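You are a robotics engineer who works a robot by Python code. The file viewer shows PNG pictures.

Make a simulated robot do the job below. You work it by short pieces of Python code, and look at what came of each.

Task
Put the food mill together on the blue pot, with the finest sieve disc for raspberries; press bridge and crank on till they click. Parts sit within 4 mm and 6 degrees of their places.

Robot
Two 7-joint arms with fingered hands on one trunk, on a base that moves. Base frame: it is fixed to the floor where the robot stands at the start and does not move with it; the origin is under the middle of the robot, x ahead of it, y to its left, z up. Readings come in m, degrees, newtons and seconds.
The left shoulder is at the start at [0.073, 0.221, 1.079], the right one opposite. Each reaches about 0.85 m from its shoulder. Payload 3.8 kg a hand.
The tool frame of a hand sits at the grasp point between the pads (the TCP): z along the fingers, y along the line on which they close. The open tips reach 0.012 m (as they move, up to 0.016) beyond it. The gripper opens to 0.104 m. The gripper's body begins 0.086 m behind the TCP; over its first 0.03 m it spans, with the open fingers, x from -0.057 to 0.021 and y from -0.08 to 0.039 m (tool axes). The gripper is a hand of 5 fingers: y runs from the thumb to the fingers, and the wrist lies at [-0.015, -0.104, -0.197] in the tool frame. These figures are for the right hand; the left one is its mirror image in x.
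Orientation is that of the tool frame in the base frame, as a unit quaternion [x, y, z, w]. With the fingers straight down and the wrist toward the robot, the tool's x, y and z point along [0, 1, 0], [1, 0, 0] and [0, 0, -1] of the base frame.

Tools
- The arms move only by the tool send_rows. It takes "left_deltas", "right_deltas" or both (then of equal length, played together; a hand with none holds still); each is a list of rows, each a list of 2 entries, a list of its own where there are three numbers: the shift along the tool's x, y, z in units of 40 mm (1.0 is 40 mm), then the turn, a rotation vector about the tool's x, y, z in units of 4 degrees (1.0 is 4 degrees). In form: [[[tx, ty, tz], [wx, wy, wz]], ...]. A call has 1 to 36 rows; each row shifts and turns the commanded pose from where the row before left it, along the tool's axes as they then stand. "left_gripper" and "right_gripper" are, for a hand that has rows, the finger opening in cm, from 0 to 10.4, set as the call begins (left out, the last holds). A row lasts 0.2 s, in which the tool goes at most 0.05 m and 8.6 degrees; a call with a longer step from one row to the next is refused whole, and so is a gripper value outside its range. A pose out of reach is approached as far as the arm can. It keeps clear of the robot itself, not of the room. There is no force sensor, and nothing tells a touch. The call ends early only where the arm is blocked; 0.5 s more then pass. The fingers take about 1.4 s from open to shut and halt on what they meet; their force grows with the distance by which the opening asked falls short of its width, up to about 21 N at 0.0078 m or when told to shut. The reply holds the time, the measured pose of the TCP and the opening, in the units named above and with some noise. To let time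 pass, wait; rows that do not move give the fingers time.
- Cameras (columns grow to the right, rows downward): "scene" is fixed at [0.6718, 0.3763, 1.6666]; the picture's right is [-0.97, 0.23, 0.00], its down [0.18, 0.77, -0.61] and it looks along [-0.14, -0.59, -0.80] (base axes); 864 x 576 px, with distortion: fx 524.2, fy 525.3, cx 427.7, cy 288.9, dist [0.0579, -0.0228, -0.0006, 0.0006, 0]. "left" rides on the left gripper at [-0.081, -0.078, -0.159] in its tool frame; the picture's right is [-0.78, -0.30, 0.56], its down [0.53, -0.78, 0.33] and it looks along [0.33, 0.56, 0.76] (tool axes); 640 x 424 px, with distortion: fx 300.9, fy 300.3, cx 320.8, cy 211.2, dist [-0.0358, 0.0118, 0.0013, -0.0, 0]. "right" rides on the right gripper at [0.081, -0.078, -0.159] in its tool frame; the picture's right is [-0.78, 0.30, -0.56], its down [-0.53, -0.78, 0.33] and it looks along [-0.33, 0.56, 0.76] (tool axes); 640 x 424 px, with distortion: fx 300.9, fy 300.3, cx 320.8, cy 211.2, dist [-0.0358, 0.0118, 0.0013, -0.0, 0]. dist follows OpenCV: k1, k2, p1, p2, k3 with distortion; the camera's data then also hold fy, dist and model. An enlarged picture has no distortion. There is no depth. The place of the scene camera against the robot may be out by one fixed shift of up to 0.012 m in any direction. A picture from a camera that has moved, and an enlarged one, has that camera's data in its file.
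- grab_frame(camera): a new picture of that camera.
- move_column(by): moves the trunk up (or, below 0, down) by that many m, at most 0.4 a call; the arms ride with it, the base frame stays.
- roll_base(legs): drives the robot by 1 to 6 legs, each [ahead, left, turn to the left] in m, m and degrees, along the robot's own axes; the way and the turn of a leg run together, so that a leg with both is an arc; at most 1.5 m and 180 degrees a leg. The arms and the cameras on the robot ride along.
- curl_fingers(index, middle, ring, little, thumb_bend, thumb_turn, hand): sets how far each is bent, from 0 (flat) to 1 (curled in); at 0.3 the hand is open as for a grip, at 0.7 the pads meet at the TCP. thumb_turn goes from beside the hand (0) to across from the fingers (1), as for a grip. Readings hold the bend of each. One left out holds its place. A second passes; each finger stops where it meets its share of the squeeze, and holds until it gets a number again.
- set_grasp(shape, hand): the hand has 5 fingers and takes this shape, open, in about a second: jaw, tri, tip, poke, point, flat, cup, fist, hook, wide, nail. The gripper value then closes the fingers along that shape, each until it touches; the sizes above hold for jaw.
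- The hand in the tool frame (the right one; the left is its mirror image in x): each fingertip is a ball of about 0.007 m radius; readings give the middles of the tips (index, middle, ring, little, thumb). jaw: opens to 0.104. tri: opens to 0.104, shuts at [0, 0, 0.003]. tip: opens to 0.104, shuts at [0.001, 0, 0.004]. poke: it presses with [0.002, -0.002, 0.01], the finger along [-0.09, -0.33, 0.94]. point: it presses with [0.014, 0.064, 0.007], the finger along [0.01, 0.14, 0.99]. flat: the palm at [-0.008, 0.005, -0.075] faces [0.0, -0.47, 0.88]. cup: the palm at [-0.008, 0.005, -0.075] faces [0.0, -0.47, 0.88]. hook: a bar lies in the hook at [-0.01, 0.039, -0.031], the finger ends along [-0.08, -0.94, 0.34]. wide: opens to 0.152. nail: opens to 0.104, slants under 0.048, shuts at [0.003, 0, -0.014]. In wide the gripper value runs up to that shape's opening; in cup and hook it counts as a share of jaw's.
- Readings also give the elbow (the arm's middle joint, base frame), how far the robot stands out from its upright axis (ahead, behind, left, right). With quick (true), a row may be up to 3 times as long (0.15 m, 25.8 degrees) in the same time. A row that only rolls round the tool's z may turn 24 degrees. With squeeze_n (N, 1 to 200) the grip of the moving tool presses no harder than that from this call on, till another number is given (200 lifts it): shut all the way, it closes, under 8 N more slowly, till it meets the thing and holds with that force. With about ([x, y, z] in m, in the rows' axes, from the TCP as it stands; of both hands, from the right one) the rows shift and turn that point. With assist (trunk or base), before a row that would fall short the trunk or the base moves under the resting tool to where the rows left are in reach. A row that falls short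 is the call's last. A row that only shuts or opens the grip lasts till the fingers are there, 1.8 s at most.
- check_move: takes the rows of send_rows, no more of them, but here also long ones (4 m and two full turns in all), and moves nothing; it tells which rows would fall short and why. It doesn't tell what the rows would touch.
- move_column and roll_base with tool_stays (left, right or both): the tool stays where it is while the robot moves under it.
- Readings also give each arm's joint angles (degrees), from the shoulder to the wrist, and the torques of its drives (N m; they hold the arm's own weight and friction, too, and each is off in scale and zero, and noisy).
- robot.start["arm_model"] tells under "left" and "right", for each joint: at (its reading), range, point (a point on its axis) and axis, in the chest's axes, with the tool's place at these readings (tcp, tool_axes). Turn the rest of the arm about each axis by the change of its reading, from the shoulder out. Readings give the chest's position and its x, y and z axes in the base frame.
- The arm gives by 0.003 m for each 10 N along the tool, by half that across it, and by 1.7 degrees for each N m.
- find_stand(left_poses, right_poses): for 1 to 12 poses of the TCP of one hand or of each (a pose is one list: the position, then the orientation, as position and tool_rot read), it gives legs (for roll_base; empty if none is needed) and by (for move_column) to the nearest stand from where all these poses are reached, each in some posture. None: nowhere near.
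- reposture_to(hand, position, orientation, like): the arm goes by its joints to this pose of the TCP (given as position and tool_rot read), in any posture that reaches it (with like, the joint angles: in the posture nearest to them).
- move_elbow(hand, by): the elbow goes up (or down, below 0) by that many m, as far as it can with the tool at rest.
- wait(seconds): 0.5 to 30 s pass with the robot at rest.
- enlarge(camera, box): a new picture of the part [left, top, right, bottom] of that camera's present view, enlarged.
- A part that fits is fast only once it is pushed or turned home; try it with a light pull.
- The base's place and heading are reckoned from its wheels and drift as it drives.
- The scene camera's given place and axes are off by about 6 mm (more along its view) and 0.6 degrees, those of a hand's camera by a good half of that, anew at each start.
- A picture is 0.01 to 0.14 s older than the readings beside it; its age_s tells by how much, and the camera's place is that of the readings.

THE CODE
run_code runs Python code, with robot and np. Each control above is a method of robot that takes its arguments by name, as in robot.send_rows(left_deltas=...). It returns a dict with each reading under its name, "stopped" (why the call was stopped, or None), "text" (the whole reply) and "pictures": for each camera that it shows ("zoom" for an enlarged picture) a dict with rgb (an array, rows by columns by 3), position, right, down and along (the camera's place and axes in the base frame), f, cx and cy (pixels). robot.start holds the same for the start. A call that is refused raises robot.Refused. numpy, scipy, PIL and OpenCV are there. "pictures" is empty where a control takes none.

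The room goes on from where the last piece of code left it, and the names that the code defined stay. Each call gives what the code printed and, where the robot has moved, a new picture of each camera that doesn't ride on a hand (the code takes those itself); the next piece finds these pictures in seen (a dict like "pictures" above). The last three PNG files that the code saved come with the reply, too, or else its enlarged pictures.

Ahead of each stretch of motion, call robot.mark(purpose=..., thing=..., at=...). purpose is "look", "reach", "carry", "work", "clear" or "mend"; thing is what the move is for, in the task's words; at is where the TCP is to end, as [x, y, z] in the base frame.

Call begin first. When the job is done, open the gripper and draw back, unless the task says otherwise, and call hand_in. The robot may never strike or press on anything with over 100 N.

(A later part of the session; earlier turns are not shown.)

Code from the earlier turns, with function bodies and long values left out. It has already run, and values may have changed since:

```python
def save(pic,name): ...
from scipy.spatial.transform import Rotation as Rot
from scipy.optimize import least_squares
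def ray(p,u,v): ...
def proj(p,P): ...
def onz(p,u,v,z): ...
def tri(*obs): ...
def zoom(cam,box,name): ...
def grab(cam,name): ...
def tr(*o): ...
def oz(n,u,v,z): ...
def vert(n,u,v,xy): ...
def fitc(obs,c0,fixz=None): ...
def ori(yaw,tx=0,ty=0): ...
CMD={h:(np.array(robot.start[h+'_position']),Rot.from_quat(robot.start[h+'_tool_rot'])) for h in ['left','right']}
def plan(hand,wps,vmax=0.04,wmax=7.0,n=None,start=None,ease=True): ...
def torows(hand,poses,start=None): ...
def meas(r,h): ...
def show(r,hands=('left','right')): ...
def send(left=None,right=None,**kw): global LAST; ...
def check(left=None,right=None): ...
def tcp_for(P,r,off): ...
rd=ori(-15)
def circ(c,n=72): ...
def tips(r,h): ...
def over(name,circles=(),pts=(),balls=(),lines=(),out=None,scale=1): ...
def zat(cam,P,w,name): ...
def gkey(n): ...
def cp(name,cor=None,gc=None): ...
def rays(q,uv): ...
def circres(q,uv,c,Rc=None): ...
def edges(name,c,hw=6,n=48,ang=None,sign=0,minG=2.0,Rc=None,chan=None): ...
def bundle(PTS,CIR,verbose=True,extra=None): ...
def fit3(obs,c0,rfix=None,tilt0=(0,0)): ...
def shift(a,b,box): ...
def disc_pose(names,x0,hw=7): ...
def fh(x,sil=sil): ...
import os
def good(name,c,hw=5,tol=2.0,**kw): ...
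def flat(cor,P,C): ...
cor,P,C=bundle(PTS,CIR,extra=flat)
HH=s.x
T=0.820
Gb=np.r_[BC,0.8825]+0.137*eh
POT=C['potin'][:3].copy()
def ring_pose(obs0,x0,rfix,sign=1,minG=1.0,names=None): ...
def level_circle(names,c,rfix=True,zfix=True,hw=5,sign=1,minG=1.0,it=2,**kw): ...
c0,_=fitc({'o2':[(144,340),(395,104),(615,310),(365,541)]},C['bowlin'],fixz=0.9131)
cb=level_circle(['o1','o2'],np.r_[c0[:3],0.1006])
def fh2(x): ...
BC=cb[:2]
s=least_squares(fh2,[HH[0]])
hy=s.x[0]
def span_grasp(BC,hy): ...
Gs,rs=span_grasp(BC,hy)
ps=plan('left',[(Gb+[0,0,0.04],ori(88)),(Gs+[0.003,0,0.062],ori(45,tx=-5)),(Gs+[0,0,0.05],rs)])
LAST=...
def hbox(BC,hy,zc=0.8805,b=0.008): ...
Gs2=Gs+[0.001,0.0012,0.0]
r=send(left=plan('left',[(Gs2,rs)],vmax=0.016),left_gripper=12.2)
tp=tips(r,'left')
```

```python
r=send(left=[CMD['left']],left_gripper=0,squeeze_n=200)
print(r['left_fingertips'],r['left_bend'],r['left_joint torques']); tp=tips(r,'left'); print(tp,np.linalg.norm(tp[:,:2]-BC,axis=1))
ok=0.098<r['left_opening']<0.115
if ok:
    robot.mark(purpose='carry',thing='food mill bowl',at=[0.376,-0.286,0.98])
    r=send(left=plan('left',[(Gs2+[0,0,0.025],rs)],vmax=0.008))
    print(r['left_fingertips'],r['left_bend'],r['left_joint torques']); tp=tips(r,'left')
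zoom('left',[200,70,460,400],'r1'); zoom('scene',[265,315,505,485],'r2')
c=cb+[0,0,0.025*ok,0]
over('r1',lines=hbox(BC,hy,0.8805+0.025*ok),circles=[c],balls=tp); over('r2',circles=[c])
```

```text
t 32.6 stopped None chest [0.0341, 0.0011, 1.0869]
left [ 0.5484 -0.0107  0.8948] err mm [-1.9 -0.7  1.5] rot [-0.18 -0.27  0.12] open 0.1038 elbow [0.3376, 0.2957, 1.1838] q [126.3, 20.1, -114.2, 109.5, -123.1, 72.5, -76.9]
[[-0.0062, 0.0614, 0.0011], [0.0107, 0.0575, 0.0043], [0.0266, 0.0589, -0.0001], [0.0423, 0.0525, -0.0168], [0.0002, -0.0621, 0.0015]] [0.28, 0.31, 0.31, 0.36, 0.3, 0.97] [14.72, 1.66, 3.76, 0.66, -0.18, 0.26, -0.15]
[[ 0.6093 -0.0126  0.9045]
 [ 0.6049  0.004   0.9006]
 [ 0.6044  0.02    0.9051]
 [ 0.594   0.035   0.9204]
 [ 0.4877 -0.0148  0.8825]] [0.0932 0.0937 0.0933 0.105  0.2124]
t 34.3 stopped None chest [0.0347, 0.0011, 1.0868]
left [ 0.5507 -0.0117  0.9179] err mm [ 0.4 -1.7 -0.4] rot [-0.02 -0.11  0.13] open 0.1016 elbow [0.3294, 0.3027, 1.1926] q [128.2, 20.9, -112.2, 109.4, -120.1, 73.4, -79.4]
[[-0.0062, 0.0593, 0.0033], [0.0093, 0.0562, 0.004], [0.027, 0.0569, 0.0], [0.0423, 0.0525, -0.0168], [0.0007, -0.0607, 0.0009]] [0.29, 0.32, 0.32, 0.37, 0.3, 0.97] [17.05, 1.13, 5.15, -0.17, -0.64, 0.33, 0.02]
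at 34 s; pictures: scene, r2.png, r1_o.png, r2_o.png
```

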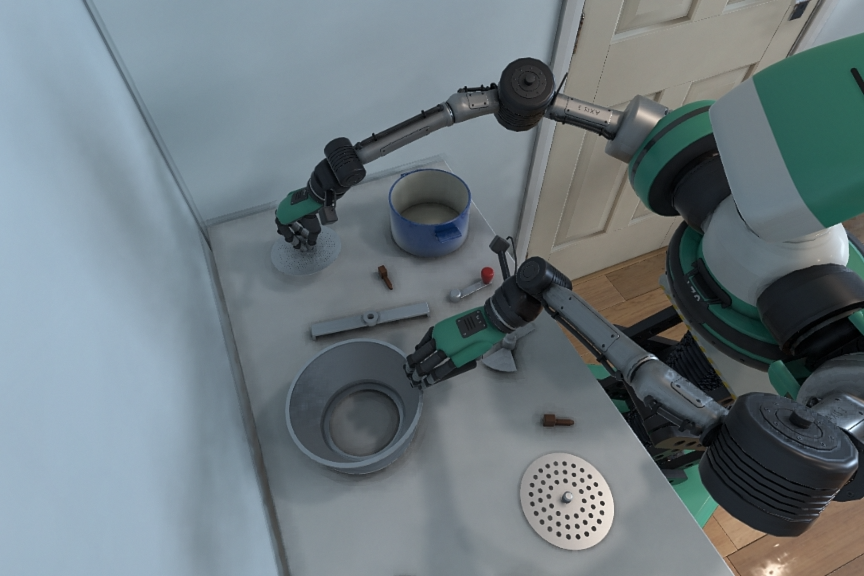

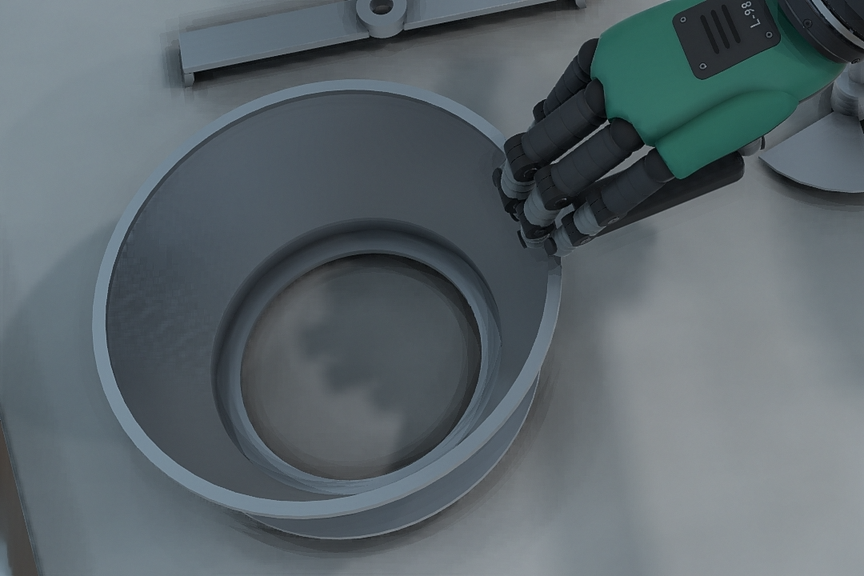

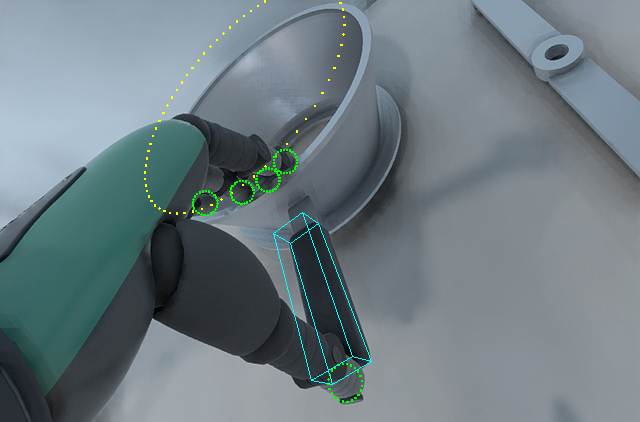

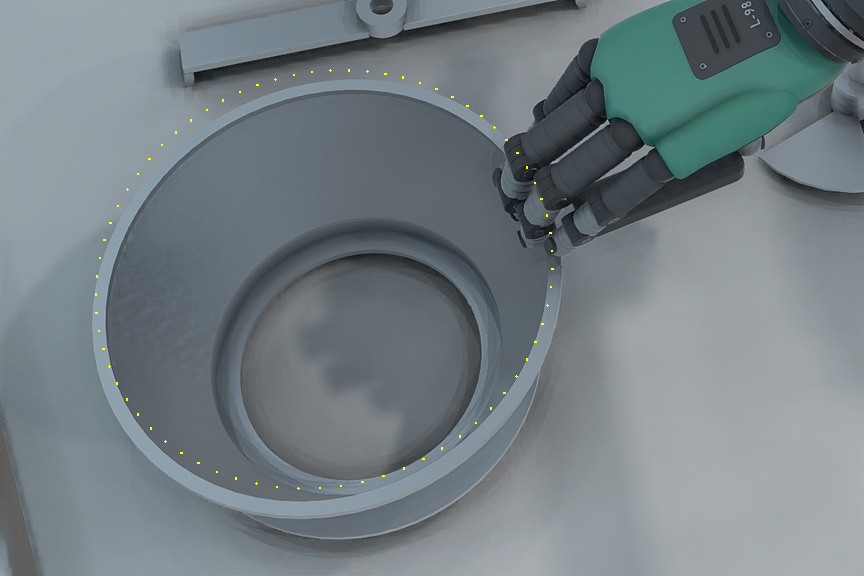

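```python
xb=ring_pose({'r2':[(106,315),(350,89),(548,275),(310,502),(200,473),(165,175),(480,440)],'r1':[(361,40),(325,10),(230,67),(335,105),(302,158)]},np.r_[cb,0,0.1],0.1006)
Rb=Rot.from_rotvec([xb[4],xb[5],0]); nb=Rb.apply([0,0,1]); base=xb[:3]-0.093*nb
print('base centre',base,'lowest',base[2]-0.076*np.hypot(*nb[:2]))
loc=Rb.inv().apply(tp-base); print(np.c_[np.linalg.norm(loc[:,:2],axis=1),loc[:,2]])
zoom('left',[250,160,370,240],'r3'); zoom('left',[290,320,410,400],'r4'); zoom('scene',[385,340,475,400],'r5')
```

```text
circle [0.6984 0.016  0.9177 0.1006] tilt deg [0.1 3.9] sd [0.7 0.5 0.8 0.1] [0.6 0.5] rms 2.13
circle [0.6992 0.0157 0.9187 0.1006] tilt deg [1.  3.8] sd [0.3 0.3 0.4 0.1] [0.3 0.2] rms 0.48
circle [0.6994 0.0156 0.9191 0.1006] tilt deg [1.3 4. ] sd [0.3 0.3 0.4 0.1] [0.3 0.2] rms 0.42
base centre [0.6929 0.0178 0.8263] lowest 0.8206879631455212
[[0.0943 0.0932]
 [0.0946 0.0913]
 [0.0952 0.0949]
 [0.1061 0.1097]
 [0.2092 0.0667]]
at 34 s; pictures: r3.png, r4.png, r5.png
```

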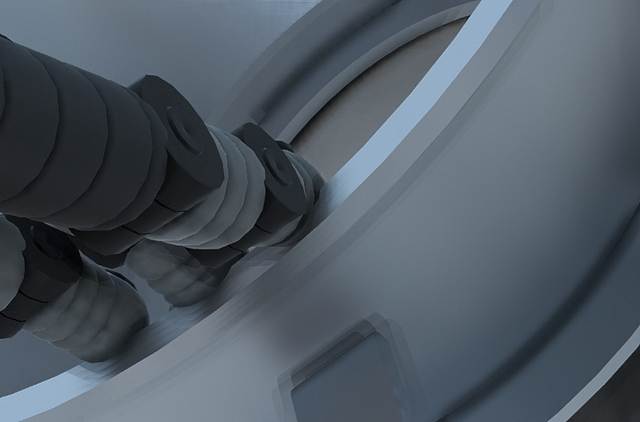

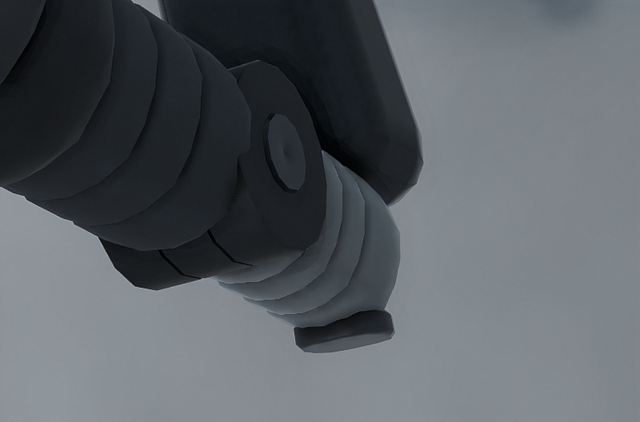

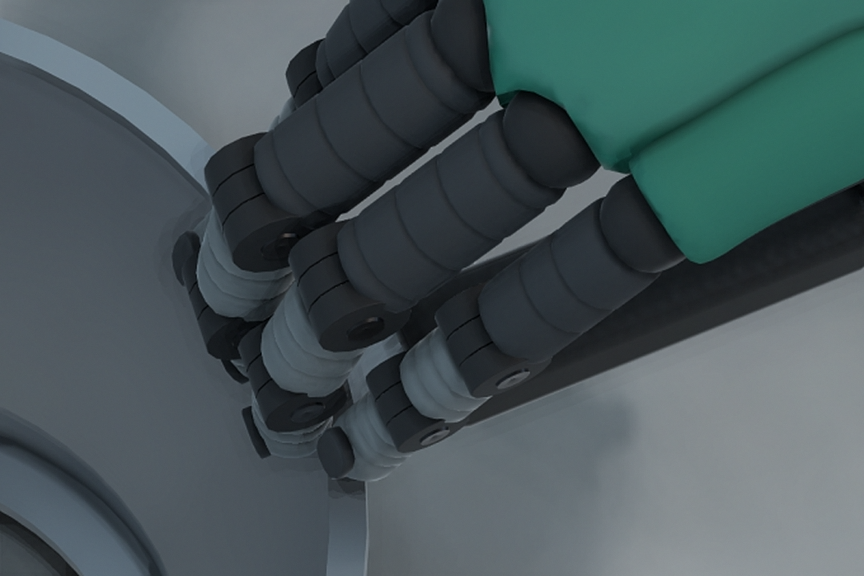

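```python
robot.mark(purpose='mend',thing='food mill bowl',at=list(map(float,Gs2+[0,0,0.006])))
r=send(left=plan('left',[(Gs2+[0,0,0.006],rs)],vmax=0.008))
print(r['left_joint torques'])
r=send(left=[CMD['left']],left_gripper=12.4)
print(r['left_joint torques'],r['right_fingertips'])
for nm,uv in [('bottle base',(236,106)),('block corner',(268,102)),('block corner2',(310,62)),('grey',(182,138)),('bottle2',(325,15))]: print(nm,oz('L2',*uv,T))
print('bottle top',tr(('L2',140,25),('n2',92,0)) if False else vert('L2',138,24,oz('L2',232,100,T)[:2]))
zoom('scene',[265,315,505,485],'r2'); zoom('left',[200,70,460,400],'r1')
over('r1',lines=hbox(BC,hy),circles=[cb]); over('r2',circles=[cb],lines=hbox(BC,hy))
```

```text
t 35.8 stopped None chest [0.0345, 0.0012, 1.0868]
left [ 0.5509 -0.0107  0.8989] err mm [ 0.6 -0.7 -0.4] rot [-0.04  0.06  0.3 ] open 0.0286 elbow [0.3363, 0.2941, 1.183] q [126.5, 20.3, -113.6, 109.4, -122.4, 72.8, -77.7]
[15.3, 1.2, 4.51, 0.17, -0.23, 0.08, -0.15]
t 38.8 stopped None chest [0.0345, 0.0011, 1.0868]
left [ 0.5506 -0.0109  0.8985] err mm [ 0.3 -0.9 -0.8] rot [-0.03  0.06  0.13] open 0.127 elbow [0.3363, 0.2941, 1.183] q [126.5, 20.3, -113.6, 109.4, -122.3, 72.8, -77.8]
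[16.43, 0.98, 4.72, -0.38, -0.61, 0.24, -0.03] [[0.0065, 0.002, 0.0028], [-0.0132, 0.0108, 0.0036], [-0.027, 0.0018, 0.0007], [-0.0418, 0.0034, -0.0124], [-0.0006, -0.009, 0.0017]]
bottle base [0.4127 0.4051 0.82  ]
block corner [0.4821 0.3494 0.82  ]
block corner2 [0.5729 0.3616 0.82  ]
grey [0.2526 0.4507 0.82  ]
bottle2 [0.6251 0.4405 0.82  ]
bottle top (array([0.4075, 0.4322, 0.9984]), np.float64(0.0031899224765741074))
at 39 s; pictures: scene, r1.png, r1_o.png, r2_o.png
```

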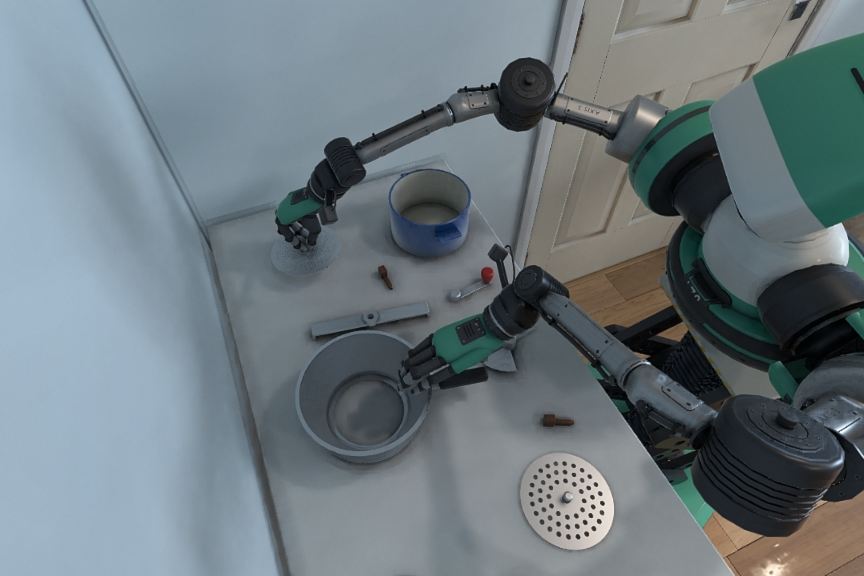

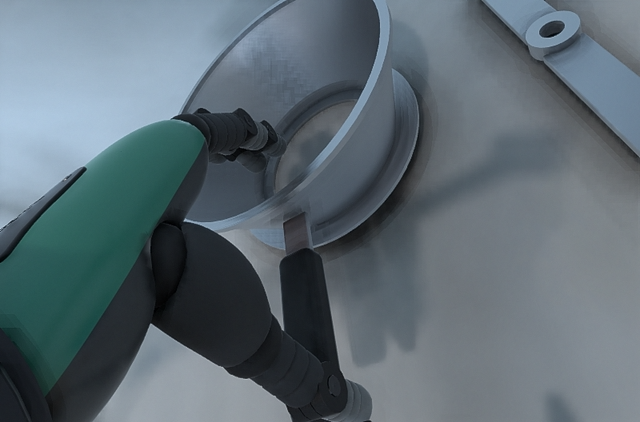

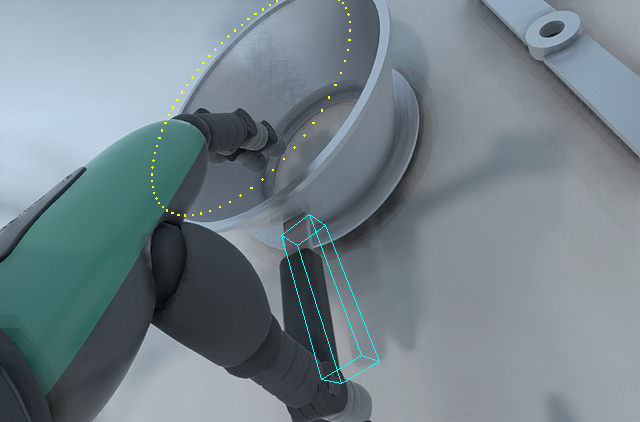

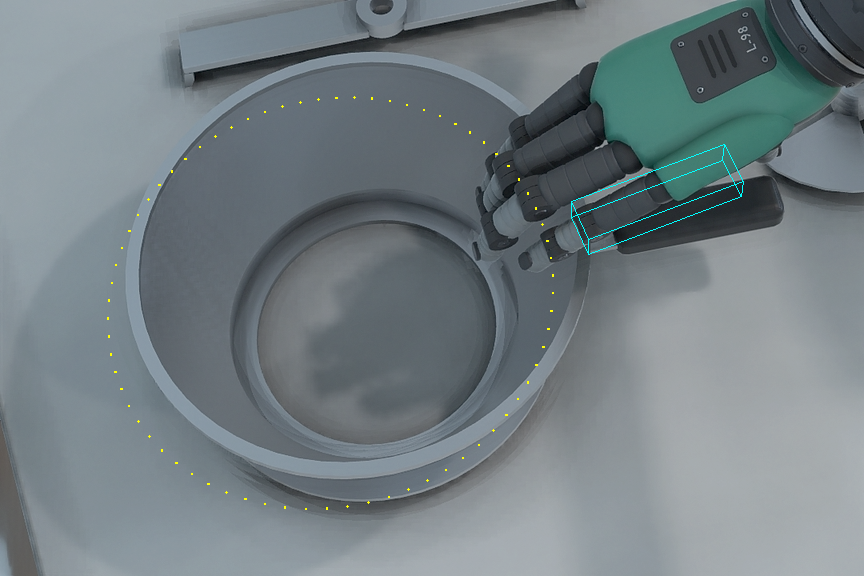

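```python
c0,_=fitc({'r2':[(139,275),(370,64),(345,461),(230,430),(200,135),(500,412)]},cb,fixz=0.9131)
cb=level_circle(['r1','r2'],np.r_[c0[:3],0.1006]); BC=cb[:2]
def fh2(x): return fh(np.r_[x[0],0,HH[2:]],[('r1',280,270),('r1',284,325),('r1',324,275),('r1',339,365),('r2',625,254),('r2',775,226)])
s=least_squares(fh2,[np.radians(178)]); print(np.degrees(s.x),s.fun); hy=s.x[0]
HB=np.array([0,0.026,-0.052])
def hook_pose(BC,hy,rr=0.170,off=HB,tx=-28,zc=0.8805):
    e=np.array([np.cos(hy),np.sin(hy),0]); r=ori(np.degrees(hy)-270,tx=tx)
    return np.r_[BC,zc]+rr*e-r.apply(off),r
Gh,rh=hook_pose(BC,hy); print(Gh, 'wrist',Gh+rh.apply([0.015,-0.104,-0.197]))
fw=rh.apply([0,1,0]); fw[2]=0; fw/=np.linalg.norm(fw)
pre=Gh+fw*0.035+[0,0,0.11]
p0,r0=CMD['left']
ps=plan('left',[(p0+[0,0,0.05],None),(p0+[-0.01,-0.01,0.075],ori(-30,tx=-16)),(pre,rh)])
print(len(ps),pre)
r=check(left=ps+plan('left',[(Gh+fw*0.035,rh),(Gh,rh)],start=ps[-1]))
for hd in (178,160,135):
    g,q=hook_pose(POT[:2],np.radians(hd),zc=0.8805+0.088); print(hd,g,g+q.apply([0.015,-0.104,-0.197]))
    r=check(left=ps+plan('left',[(g+[0,0,0.03],q),(g,q)],start=ps[-1],vmax=0.08,wmax=15))
```

```text
level circle [0.6826 0.     0.9131 0.1006] med res 0.44 {'r1': 51, 'r2': 79}
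[178.3215] [-0.2795 -0.1152 -0.346  -0.031  -0.2539  0.1469]
[0.5126 0.0036 0.8224] wrist [0.533  0.1874 0.9475]
18 [ 0.5116 -0.0314  0.9324]
every row is in reach
left fingertips at the last pose, as now bent (base frame): [[0.505, -0.056, 0.857], [0.522, -0.057, 0.856], [0.538, -0.062, 0.873], [0.554, -0.044, 0.877], [0.512, 0.067, 0.793]]
178 [ 0.3111 -0.387   0.9104] [ 0.3325 -0.2033  1.0355]
every row is in reach
left fingertips at the last pose, as now bent (base frame): [[0.303, -0.447, 0.945], [0.32, -0.448, 0.944], [0.336, -0.453, 0.961], [0.353, -0.435, 0.965], [0.312, -0.324, 0.881]]
160 [ 0.3208 -0.3347  0.9104] [ 0.3979 -0.1666  1.0355]
every row is in reach
left fingertips at the last pose, as now bent (base frame): [[0.295, -0.39, 0.945], [0.311, -0.396, 0.944], [0.324, -0.406, 0.961], [0.346, -0.393, 0.965], [0.341, -0.275, 0.881]]
135 [ 0.3598 -0.2723  0.9104] [ 0.5008 -0.1525  1.0355]
every row is in reach
left fingertips at the last pose, as now bent (base frame): [[0.314, -0.311, 0.945], [0.325, -0.323, 0.944], [0.334, -0.338, 0.961], [0.358, -0.336, 0.965], [0.404, -0.227, 0.881]]
at 39 s; pictures: scene
```

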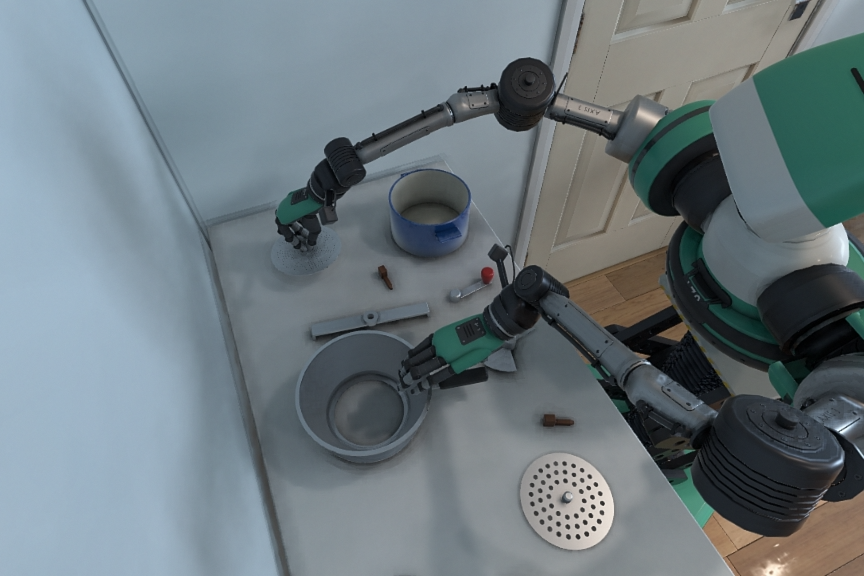

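```python
pre=Gh+fw*0.035+[0,0,0.12]
ps=plan('left',[(p0+[0,0,0.05],None),(p0+[-0.01,-0.01,0.07],ori(-30,tx=-16)),(pre,rh)],wmax=7.8)
robot.mark(purpose='mend',thing='food mill bowl',at=list(map(float,Gh)))
r=send(left=ps)
if not r['stopped']:
    LAST=r=robot.set_grasp(shape='hook',hand='left'); show(r,['left']); print(r['left_fingertips'],r['left_bend'],r['left_joint torques'])
grab('left','L4'); zoom('scene',[370,300,550,440],'s1')
over('L4',balls=tips(r,'left'),lines=hbox(BC,hy),scale=1.5); over('s1',balls=tips(r,'left'),lines=hbox(BC,hy))
```

```text
t 43.4 stopped None chest [0.0352, -0.0006, 1.0873]
left [ 0.5106 -0.032   0.9421] err mm [-1.  -0.6 -0.3] rot [-0.01  0.14 -0.13] open 0.1243 elbow [0.3057, 0.341, 1.2163] q [138.4, 27.6, -140.1, 95.0, -152.5, -42.2, -107.1]
t 45.0 stopped None chest [0.0352, -0.0006, 1.0873]
left [ 0.5107 -0.032   0.9422] err mm [-0.9 -0.6 -0.2] rot [-0.13  0.2   0.09] open 0.0403 elbow [0.3057, 0.341, 1.2163] q [138.5, 27.6, -140.1, 95.1, -152.5, -42.1, -107.1]
[[-0.0074, 0.0351, -0.0149], [0.0103, 0.0383, -0.0096], [0.0288, 0.0337, -0.0144], [0.047, 0.0244, -0.0292], [-0.0482, 0.0501, -0.0423]] [0.56, 0.51, 0.55, 0.63, 0.76, 0.16] [17.21, 0.3, 4.53, -1.83, 0.53, -0.22, 0.02]
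at 45 s; pictures: scene, s1.png, L4_o.png, s1_o.png
```

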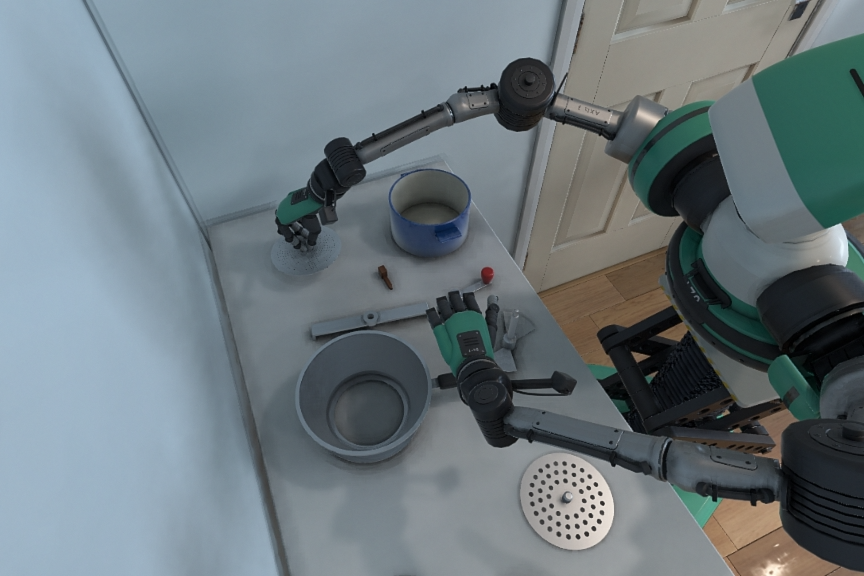

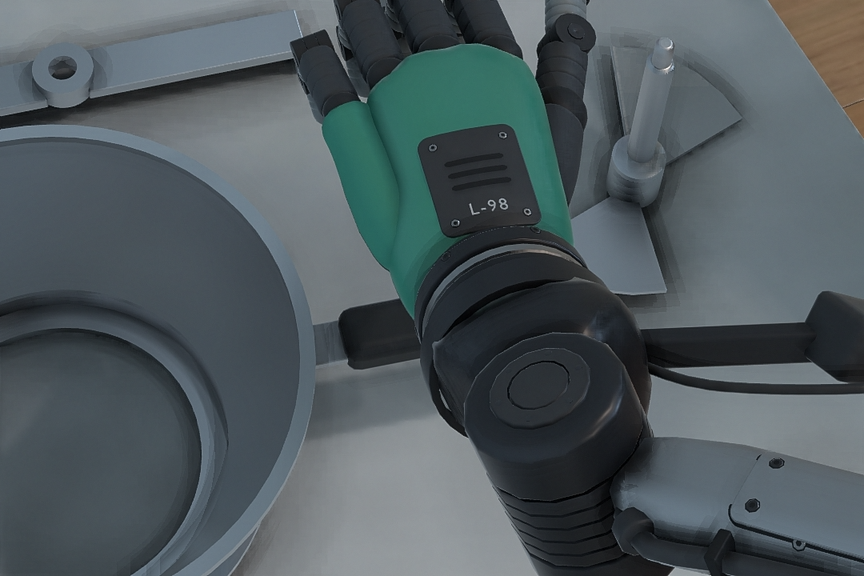

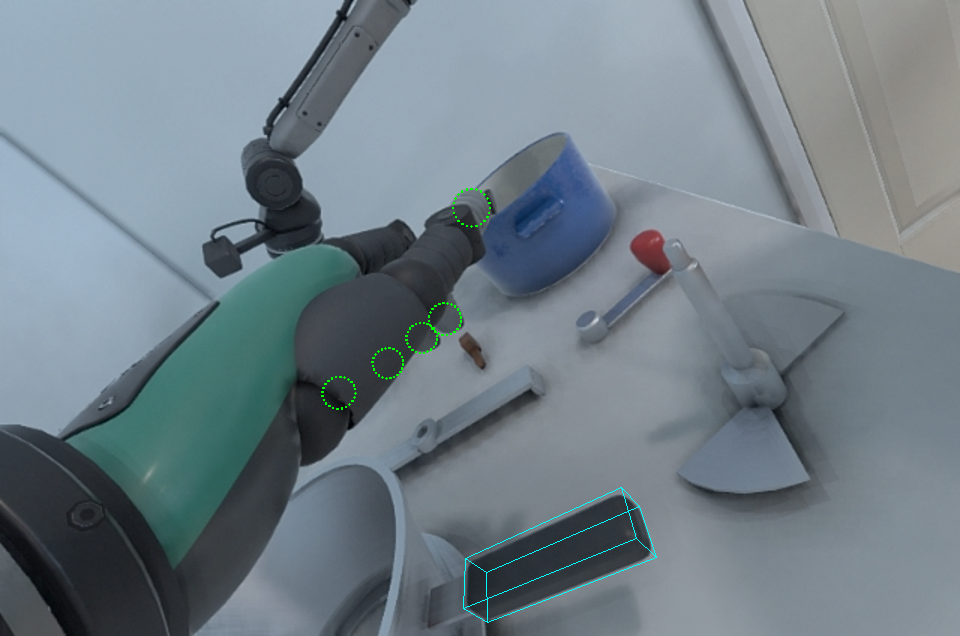

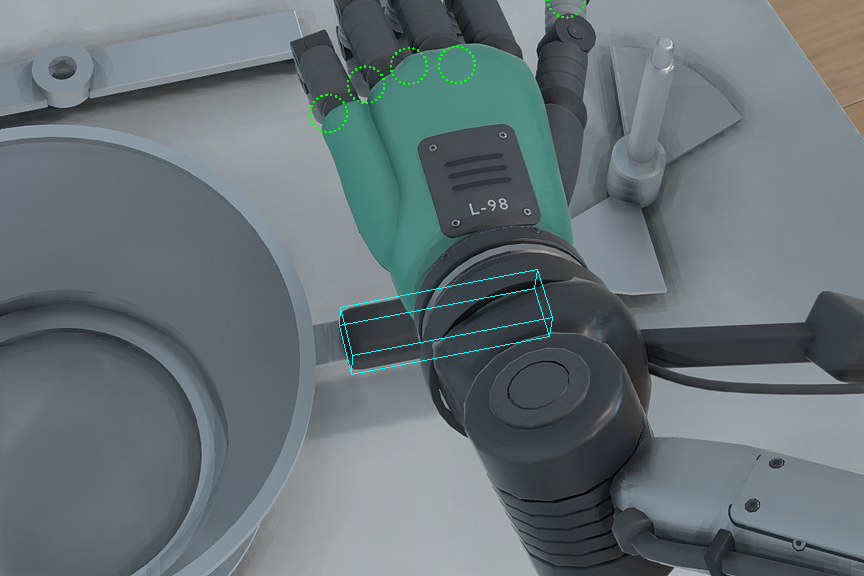

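```python
def fhc(y,z): return round((y-0.005)*0.88+(z+0.075)*0.47,4), round(-(y-0.005)*0.47+(z+0.075)*0.88,4)
pt,rt=np.array([0.7523,-0.3433,0.8895]),rd
for nm,uv,xx in [('PIP',(175,286),0.015),('DIP',(224,349),0.0135),('MCP',(168,138),0.009),('tip',(276,360),0.006),('palm edge',(205,165),0.02),('palm edge2',(300,140),0.02),('palm edge3',(365,112),0.02)]:
    o,d=ray(cp('h3'),*uv); o=rt.inv().apply(o-pt); d=rt.inv().apply(d); Q=o+d*(xx-o[0])/d[0]; print(nm,Q,'f,h',fhc(Q[1],Q[2]))
zoom('left',[170,100,370,340],'s2'); zoom('scene',[420,280,520,380],'s3')
p,q=meas(LAST,'left')
def tl(X): return p+q.apply(X)
def hb_tool(f,h,xe):
    out=[]
    def X(x,df,dh): return tl([x,0.005+0.88*(f+df)-0.47*(h+dh),-0.075+0.47*(f+df)+0.88*(h+dh)])
    cs=[(1,1),(1,-1),(-1,-1),(-1,1),(1,1)]
    for x in (xe,xe+0.082): out.append([X(x,i*0.011,j*0.008) for i,j in cs])
    for i,j in cs[:4]: out.append([X(x,i*0.011,j*0.008) for x in (xe,xe+0.082)])
    return out
over('s2',lines=hb_tool(0.025,0.011,-0.024)); over('s3',lines=hb_tool(0.025,0.011,-0.024))
```

```text
PIP [ 0.015   0.039  -0.0313] f,h (np.float64(0.0505), np.float64(0.0225))
DIP [ 0.0135  0.033  -0.0071] f,h (np.float64(0.0565), np.float64(0.0467))
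MCP [ 0.009   0.0315 -0.0756] f,h (np.float64(0.0231), np.float64(-0.013))
tip [0.006  0.0242 0.0053] f,h (np.float64(0.0547), np.float64(0.0616))
palm edge [ 0.02    0.0201 -0.0784] f,h (np.float64(0.0117), np.float64(-0.0101))
palm edge2 [ 0.02   -0.0036 -0.0871] f,h (np.float64(-0.0132), np.float64(-0.0067))
palm edge3 [ 0.02   -0.0203 -0.0965] f,h (np.float64(-0.0324), np.float64(-0.0071))
at 45 s; pictures: s3.png, s2_o.png, s3_o.png
```

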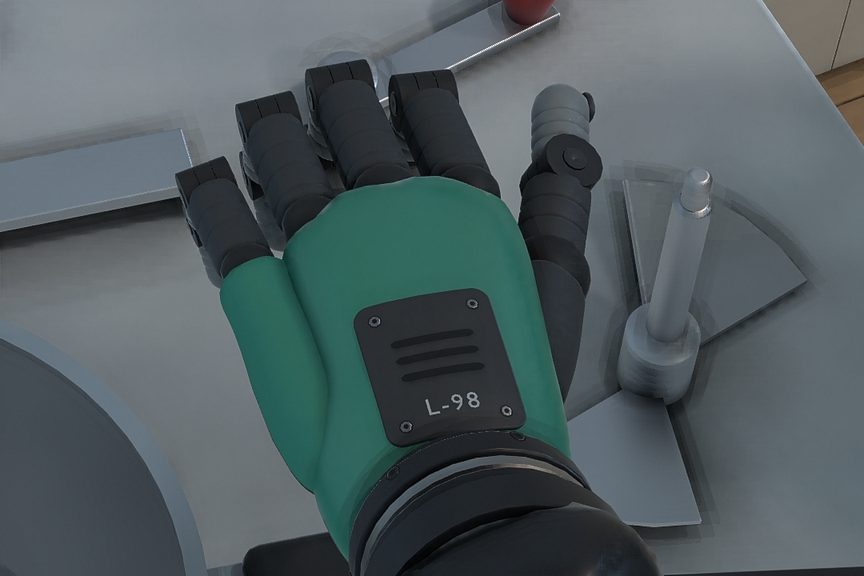

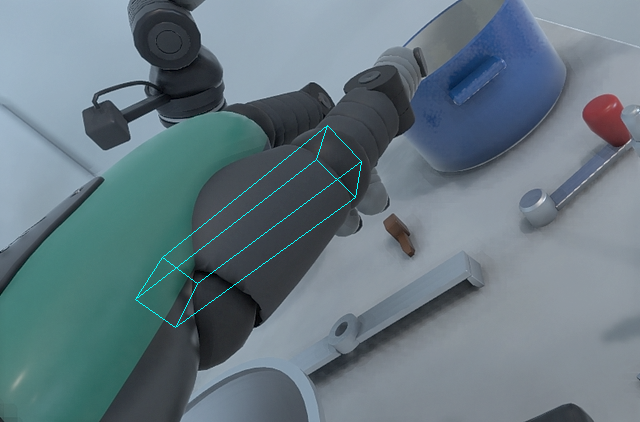

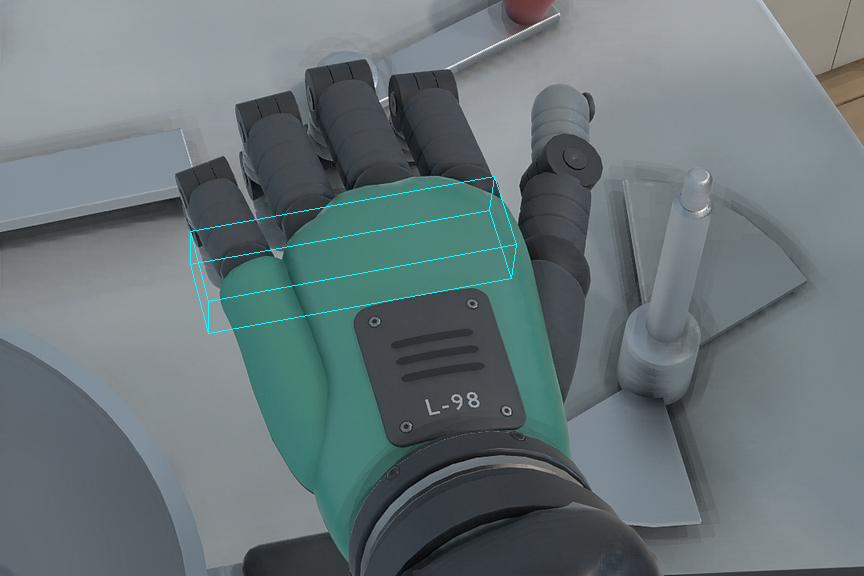

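```python
def fh2t(x,f,h): return np.array([x,0.005+0.88*f-0.47*h,-0.075+0.47*f+0.88*h])
e=np.array([np.cos(hy),np.sin(hy),0]); rh=ori(np.degrees(hy)-270-6,tx=-28)
Gh=np.r_[BC,0.8805]+0.182*e-rh.apply(fh2t(0,0.014,0.0105)); print(Gh)
robot.mark(purpose='reach',thing='food mill bowl',at=list(map(float,Gh)))
ps=plan('left',[(Gh+[0,-0.004,0.06],rh),(Gh+[0,0,0.02],rh)],vmax=0.025)[:-1]
ps+=plan('left',[(Gh,rh)],vmax=0.008,start=ps[-1],ease=False)
r=send(left=ps); print(r['left_fingertips'],r['left_joint torques'])
grab('left','L5'); zoom('scene',[280,310,540,480],'s4')
over('L5',circles=[cb],lines=hbox(BC,hy),scale=1.5); over('s4',circles=[cb],lines=hbox(BC,hy))
```

```text
[ 0.4984 -0.0113  0.8224]
t 47.4 stopped None chest [0.0346, 0.0004, 1.0872]
left [ 0.497  -0.0115  0.8234] err mm [-1.4 -0.2  1. ] rot [0.04 0.03 0.22] open 0.0399 elbow [0.3325, 0.3416, 1.1428] q [121.7, 28.0, -139.7, 89.4, -156.5, -45.1, -120.0]
[[-0.0077, 0.0325, -0.0172], [0.0098, 0.0366, -0.0099], [0.0281, 0.0303, -0.0162], [0.0459, 0.0224, -0.0308], [-0.0499, 0.0483, -0.0422]] [17.13, 0.72, 4.26, -1.19, 0.4, 0.3, -0.09]
at 47 s; pictures: scene, s4.png, L5_o.png, s4_o.png
```

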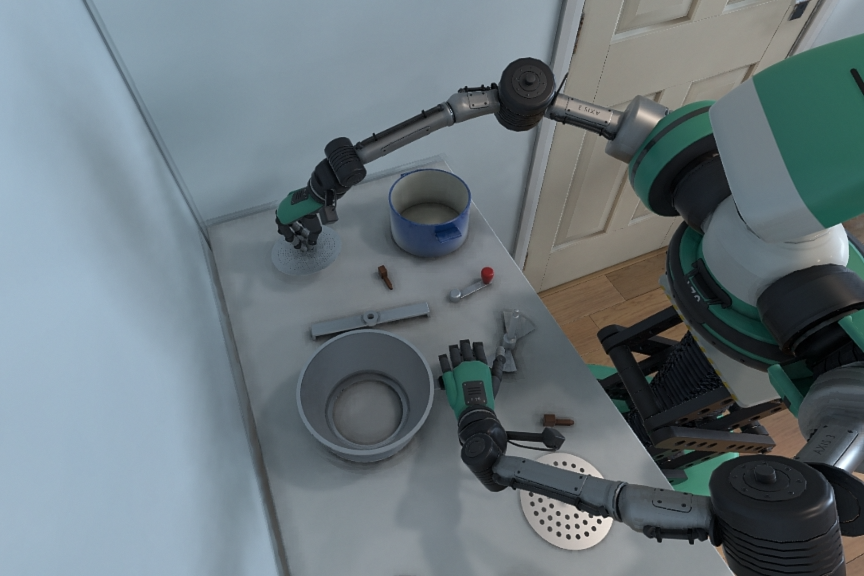

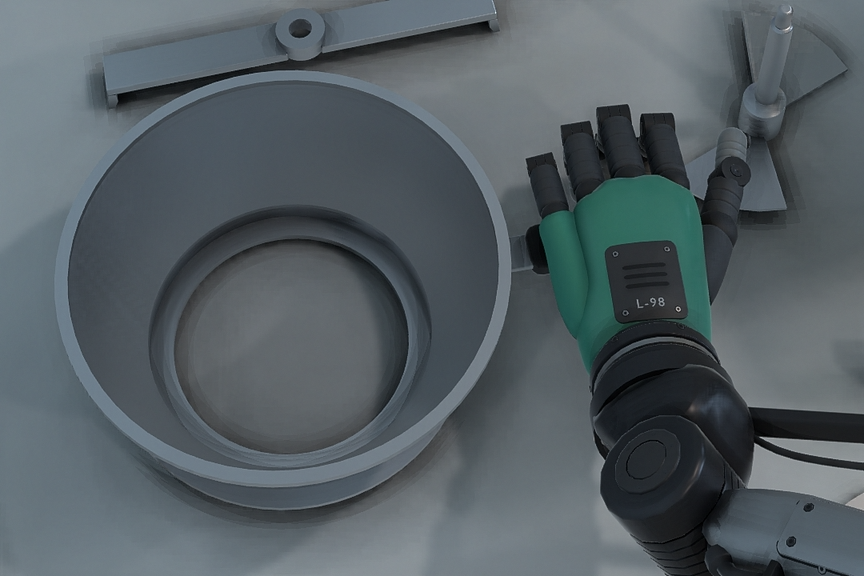

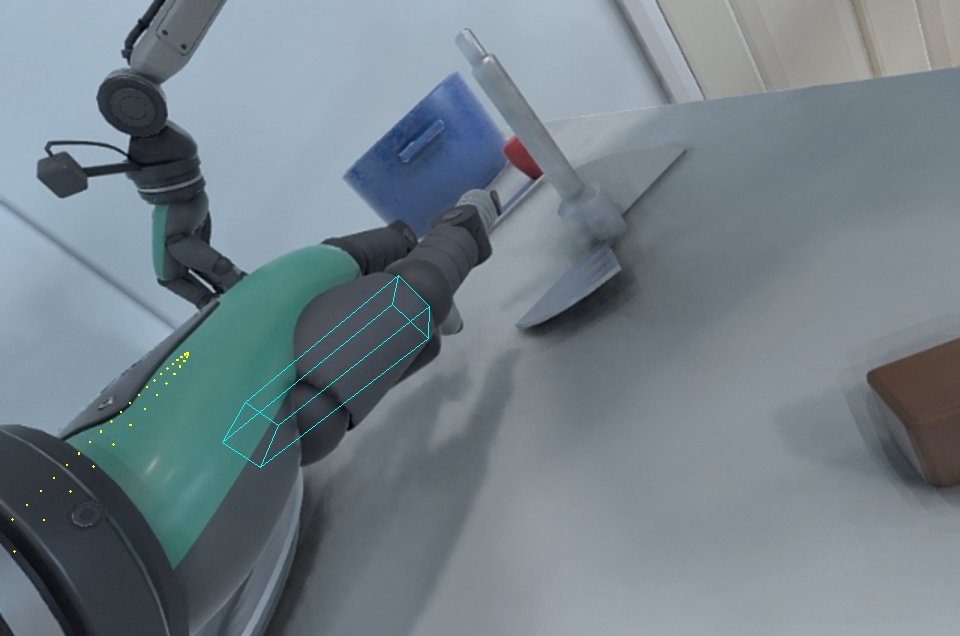

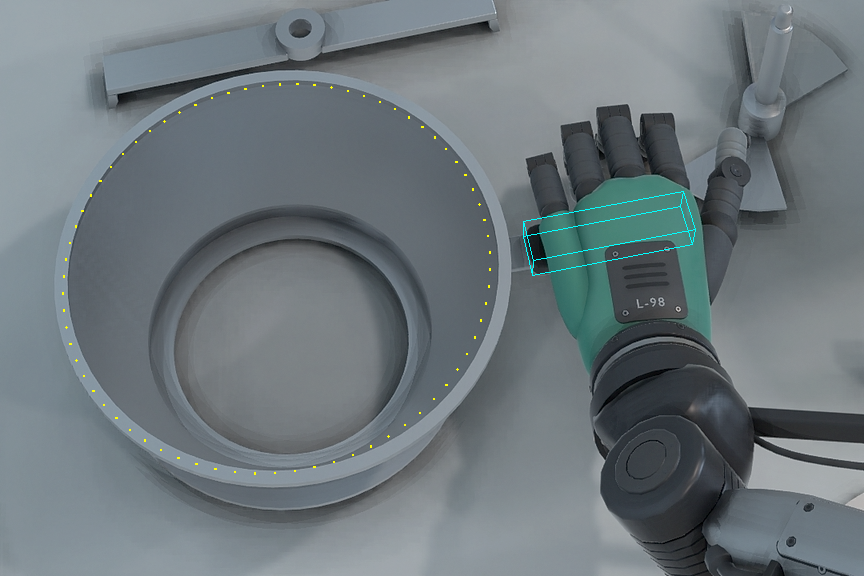

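```python
r=send(left=[(Gh+[0,0,0.001],rh)],left_gripper=0,squeeze_n=200)
print(r['left_fingertips'],r['left_bend'],r['left_joint torques'],[fhc(t[1],t[2]) for t in r['left_fingertips']])
grab('left','L6'); zoom('scene',[280,310,540,480],'s5')
over('L6',balls=tips(r,'left'),lines=hbox(BC,hy),scale=1.5); over('s5',circles=[cb],lines=hbox(BC,hy))
```

```text
t 48.1 stopped None chest [0.0348, 0.0003, 1.0871]
left [ 0.4981 -0.0127  0.8222] err mm [-0.3 -1.4 -1.2] rot [0.18 0.02 0.23] open 0.0226 elbow [0.3342, 0.3396, 1.1403] q [121.6, 27.8, -139.7, 89.1, -156.5, -45.1, -119.9]
[[-0.0064, 0.0128, -0.0314], [0.0102, 0.0151, -0.0264], [0.0265, 0.0098, -0.0312], [0.0459, 0.0064, -0.0422], [-0.0499, 0.0483, -0.0422]] [0.79, 0.77, 0.78, 0.8, 0.76, 0.13] [17.51, 0.41, 4.23, -1.02, 0.38, -0.16, -0.16] [(0.0274, 0.0347), (0.0317, 0.038), (0.0248, 0.0363), (0.0166, 0.0282), (0.0535, 0.0085)]
at 48 s; pictures: scene, s5.png, L6_o.png, s5_o.png
```

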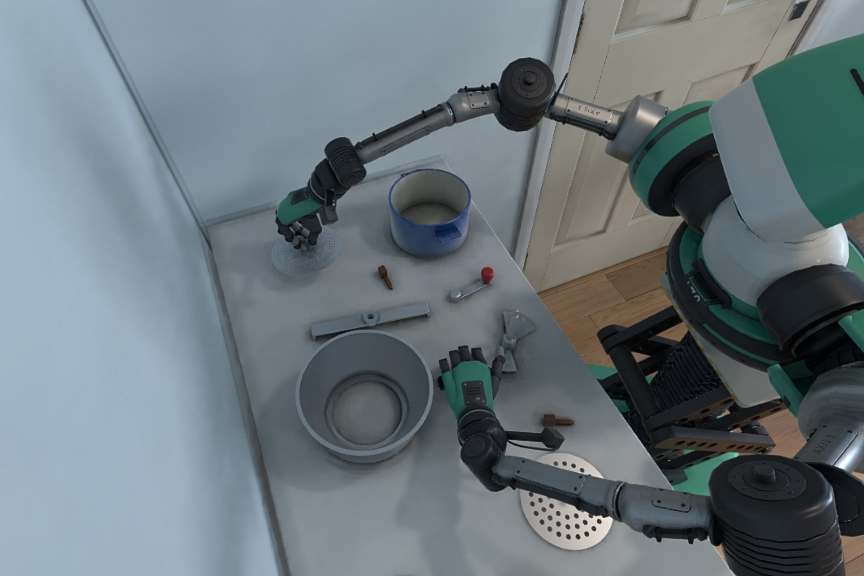

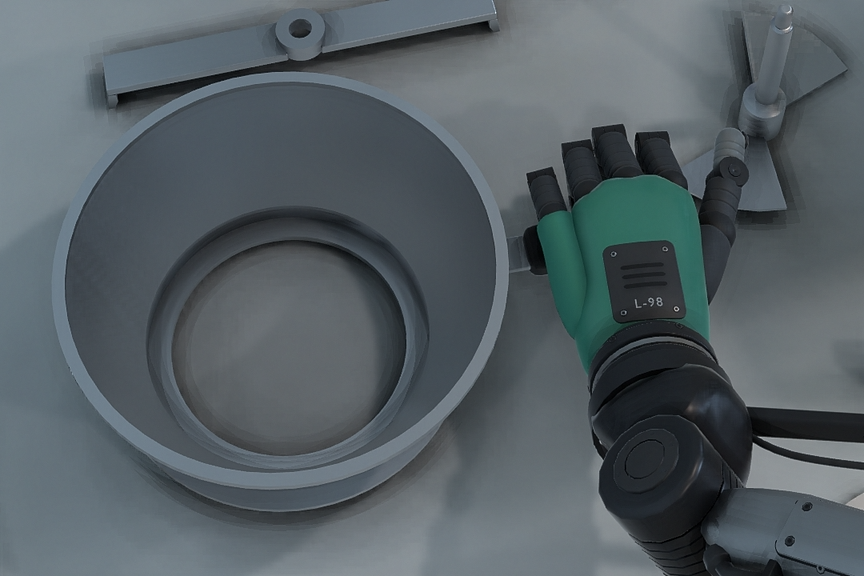

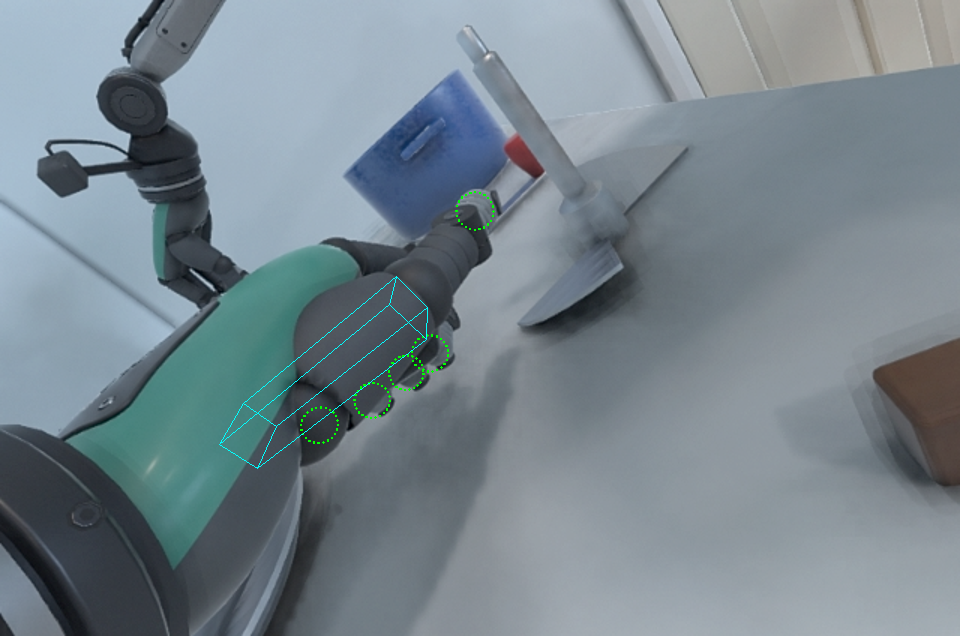

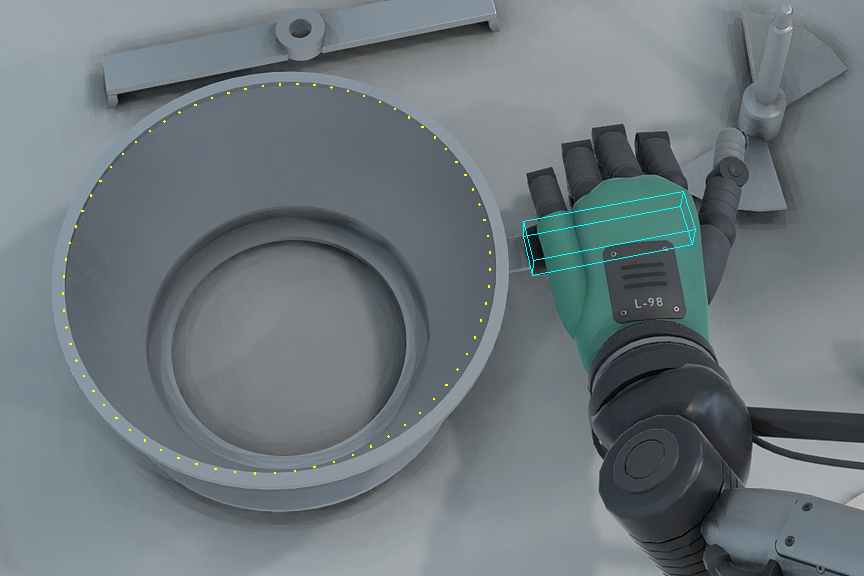

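```python
r=send(left=[CMD['left']]*4,left_gripper=0)
print(r['left_fingertips'],r['left_bend'],r['left_joint torques'],[fhc(t[1],t[2]) for t in r['left_fingertips']])
grab('left','L6'); zoom('scene',[280,310,540,480],'s5')
over('L6',balls=tips(r,'left'),lines=hbox(BC,hy),scale=1.5); over('s5',circles=[cb],lines=hbox(BC,hy)); os.remove('s5.png')
```

```text
t 49.5 stopped None chest [0.035, 0.0003, 1.0869]
left [ 0.4983 -0.0129  0.8224] err mm [-0.1 -1.6 -1. ] rot [-0.06  0.26  0.17] open 0.0109 elbow [0.3356, 0.3399, 1.1415] q [121.5, 27.9, -139.6, 89.0, -156.5, -45.2, -119.9]
[[-0.0072, 0.0069, -0.0423], [0.01, 0.0033, -0.0466], [0.0271, -0.0007, -0.0497], [0.0451, 0.0049, -0.0444], [-0.0499, 0.0483, -0.0422]] [0.87, 0.92, 0.9, 0.8, 0.76, 0.13] [18.57, 0.37, 4.97, -0.99, 0.58, -0.37, -0.02] [(0.017, 0.0279), (0.0119, 0.0258), (0.0069, 0.0249), (0.0143, 0.027), (0.0535, 0.0085)]
at 49 s; pictures: scene, L6.png, L6_o.png, s5_o.png
```

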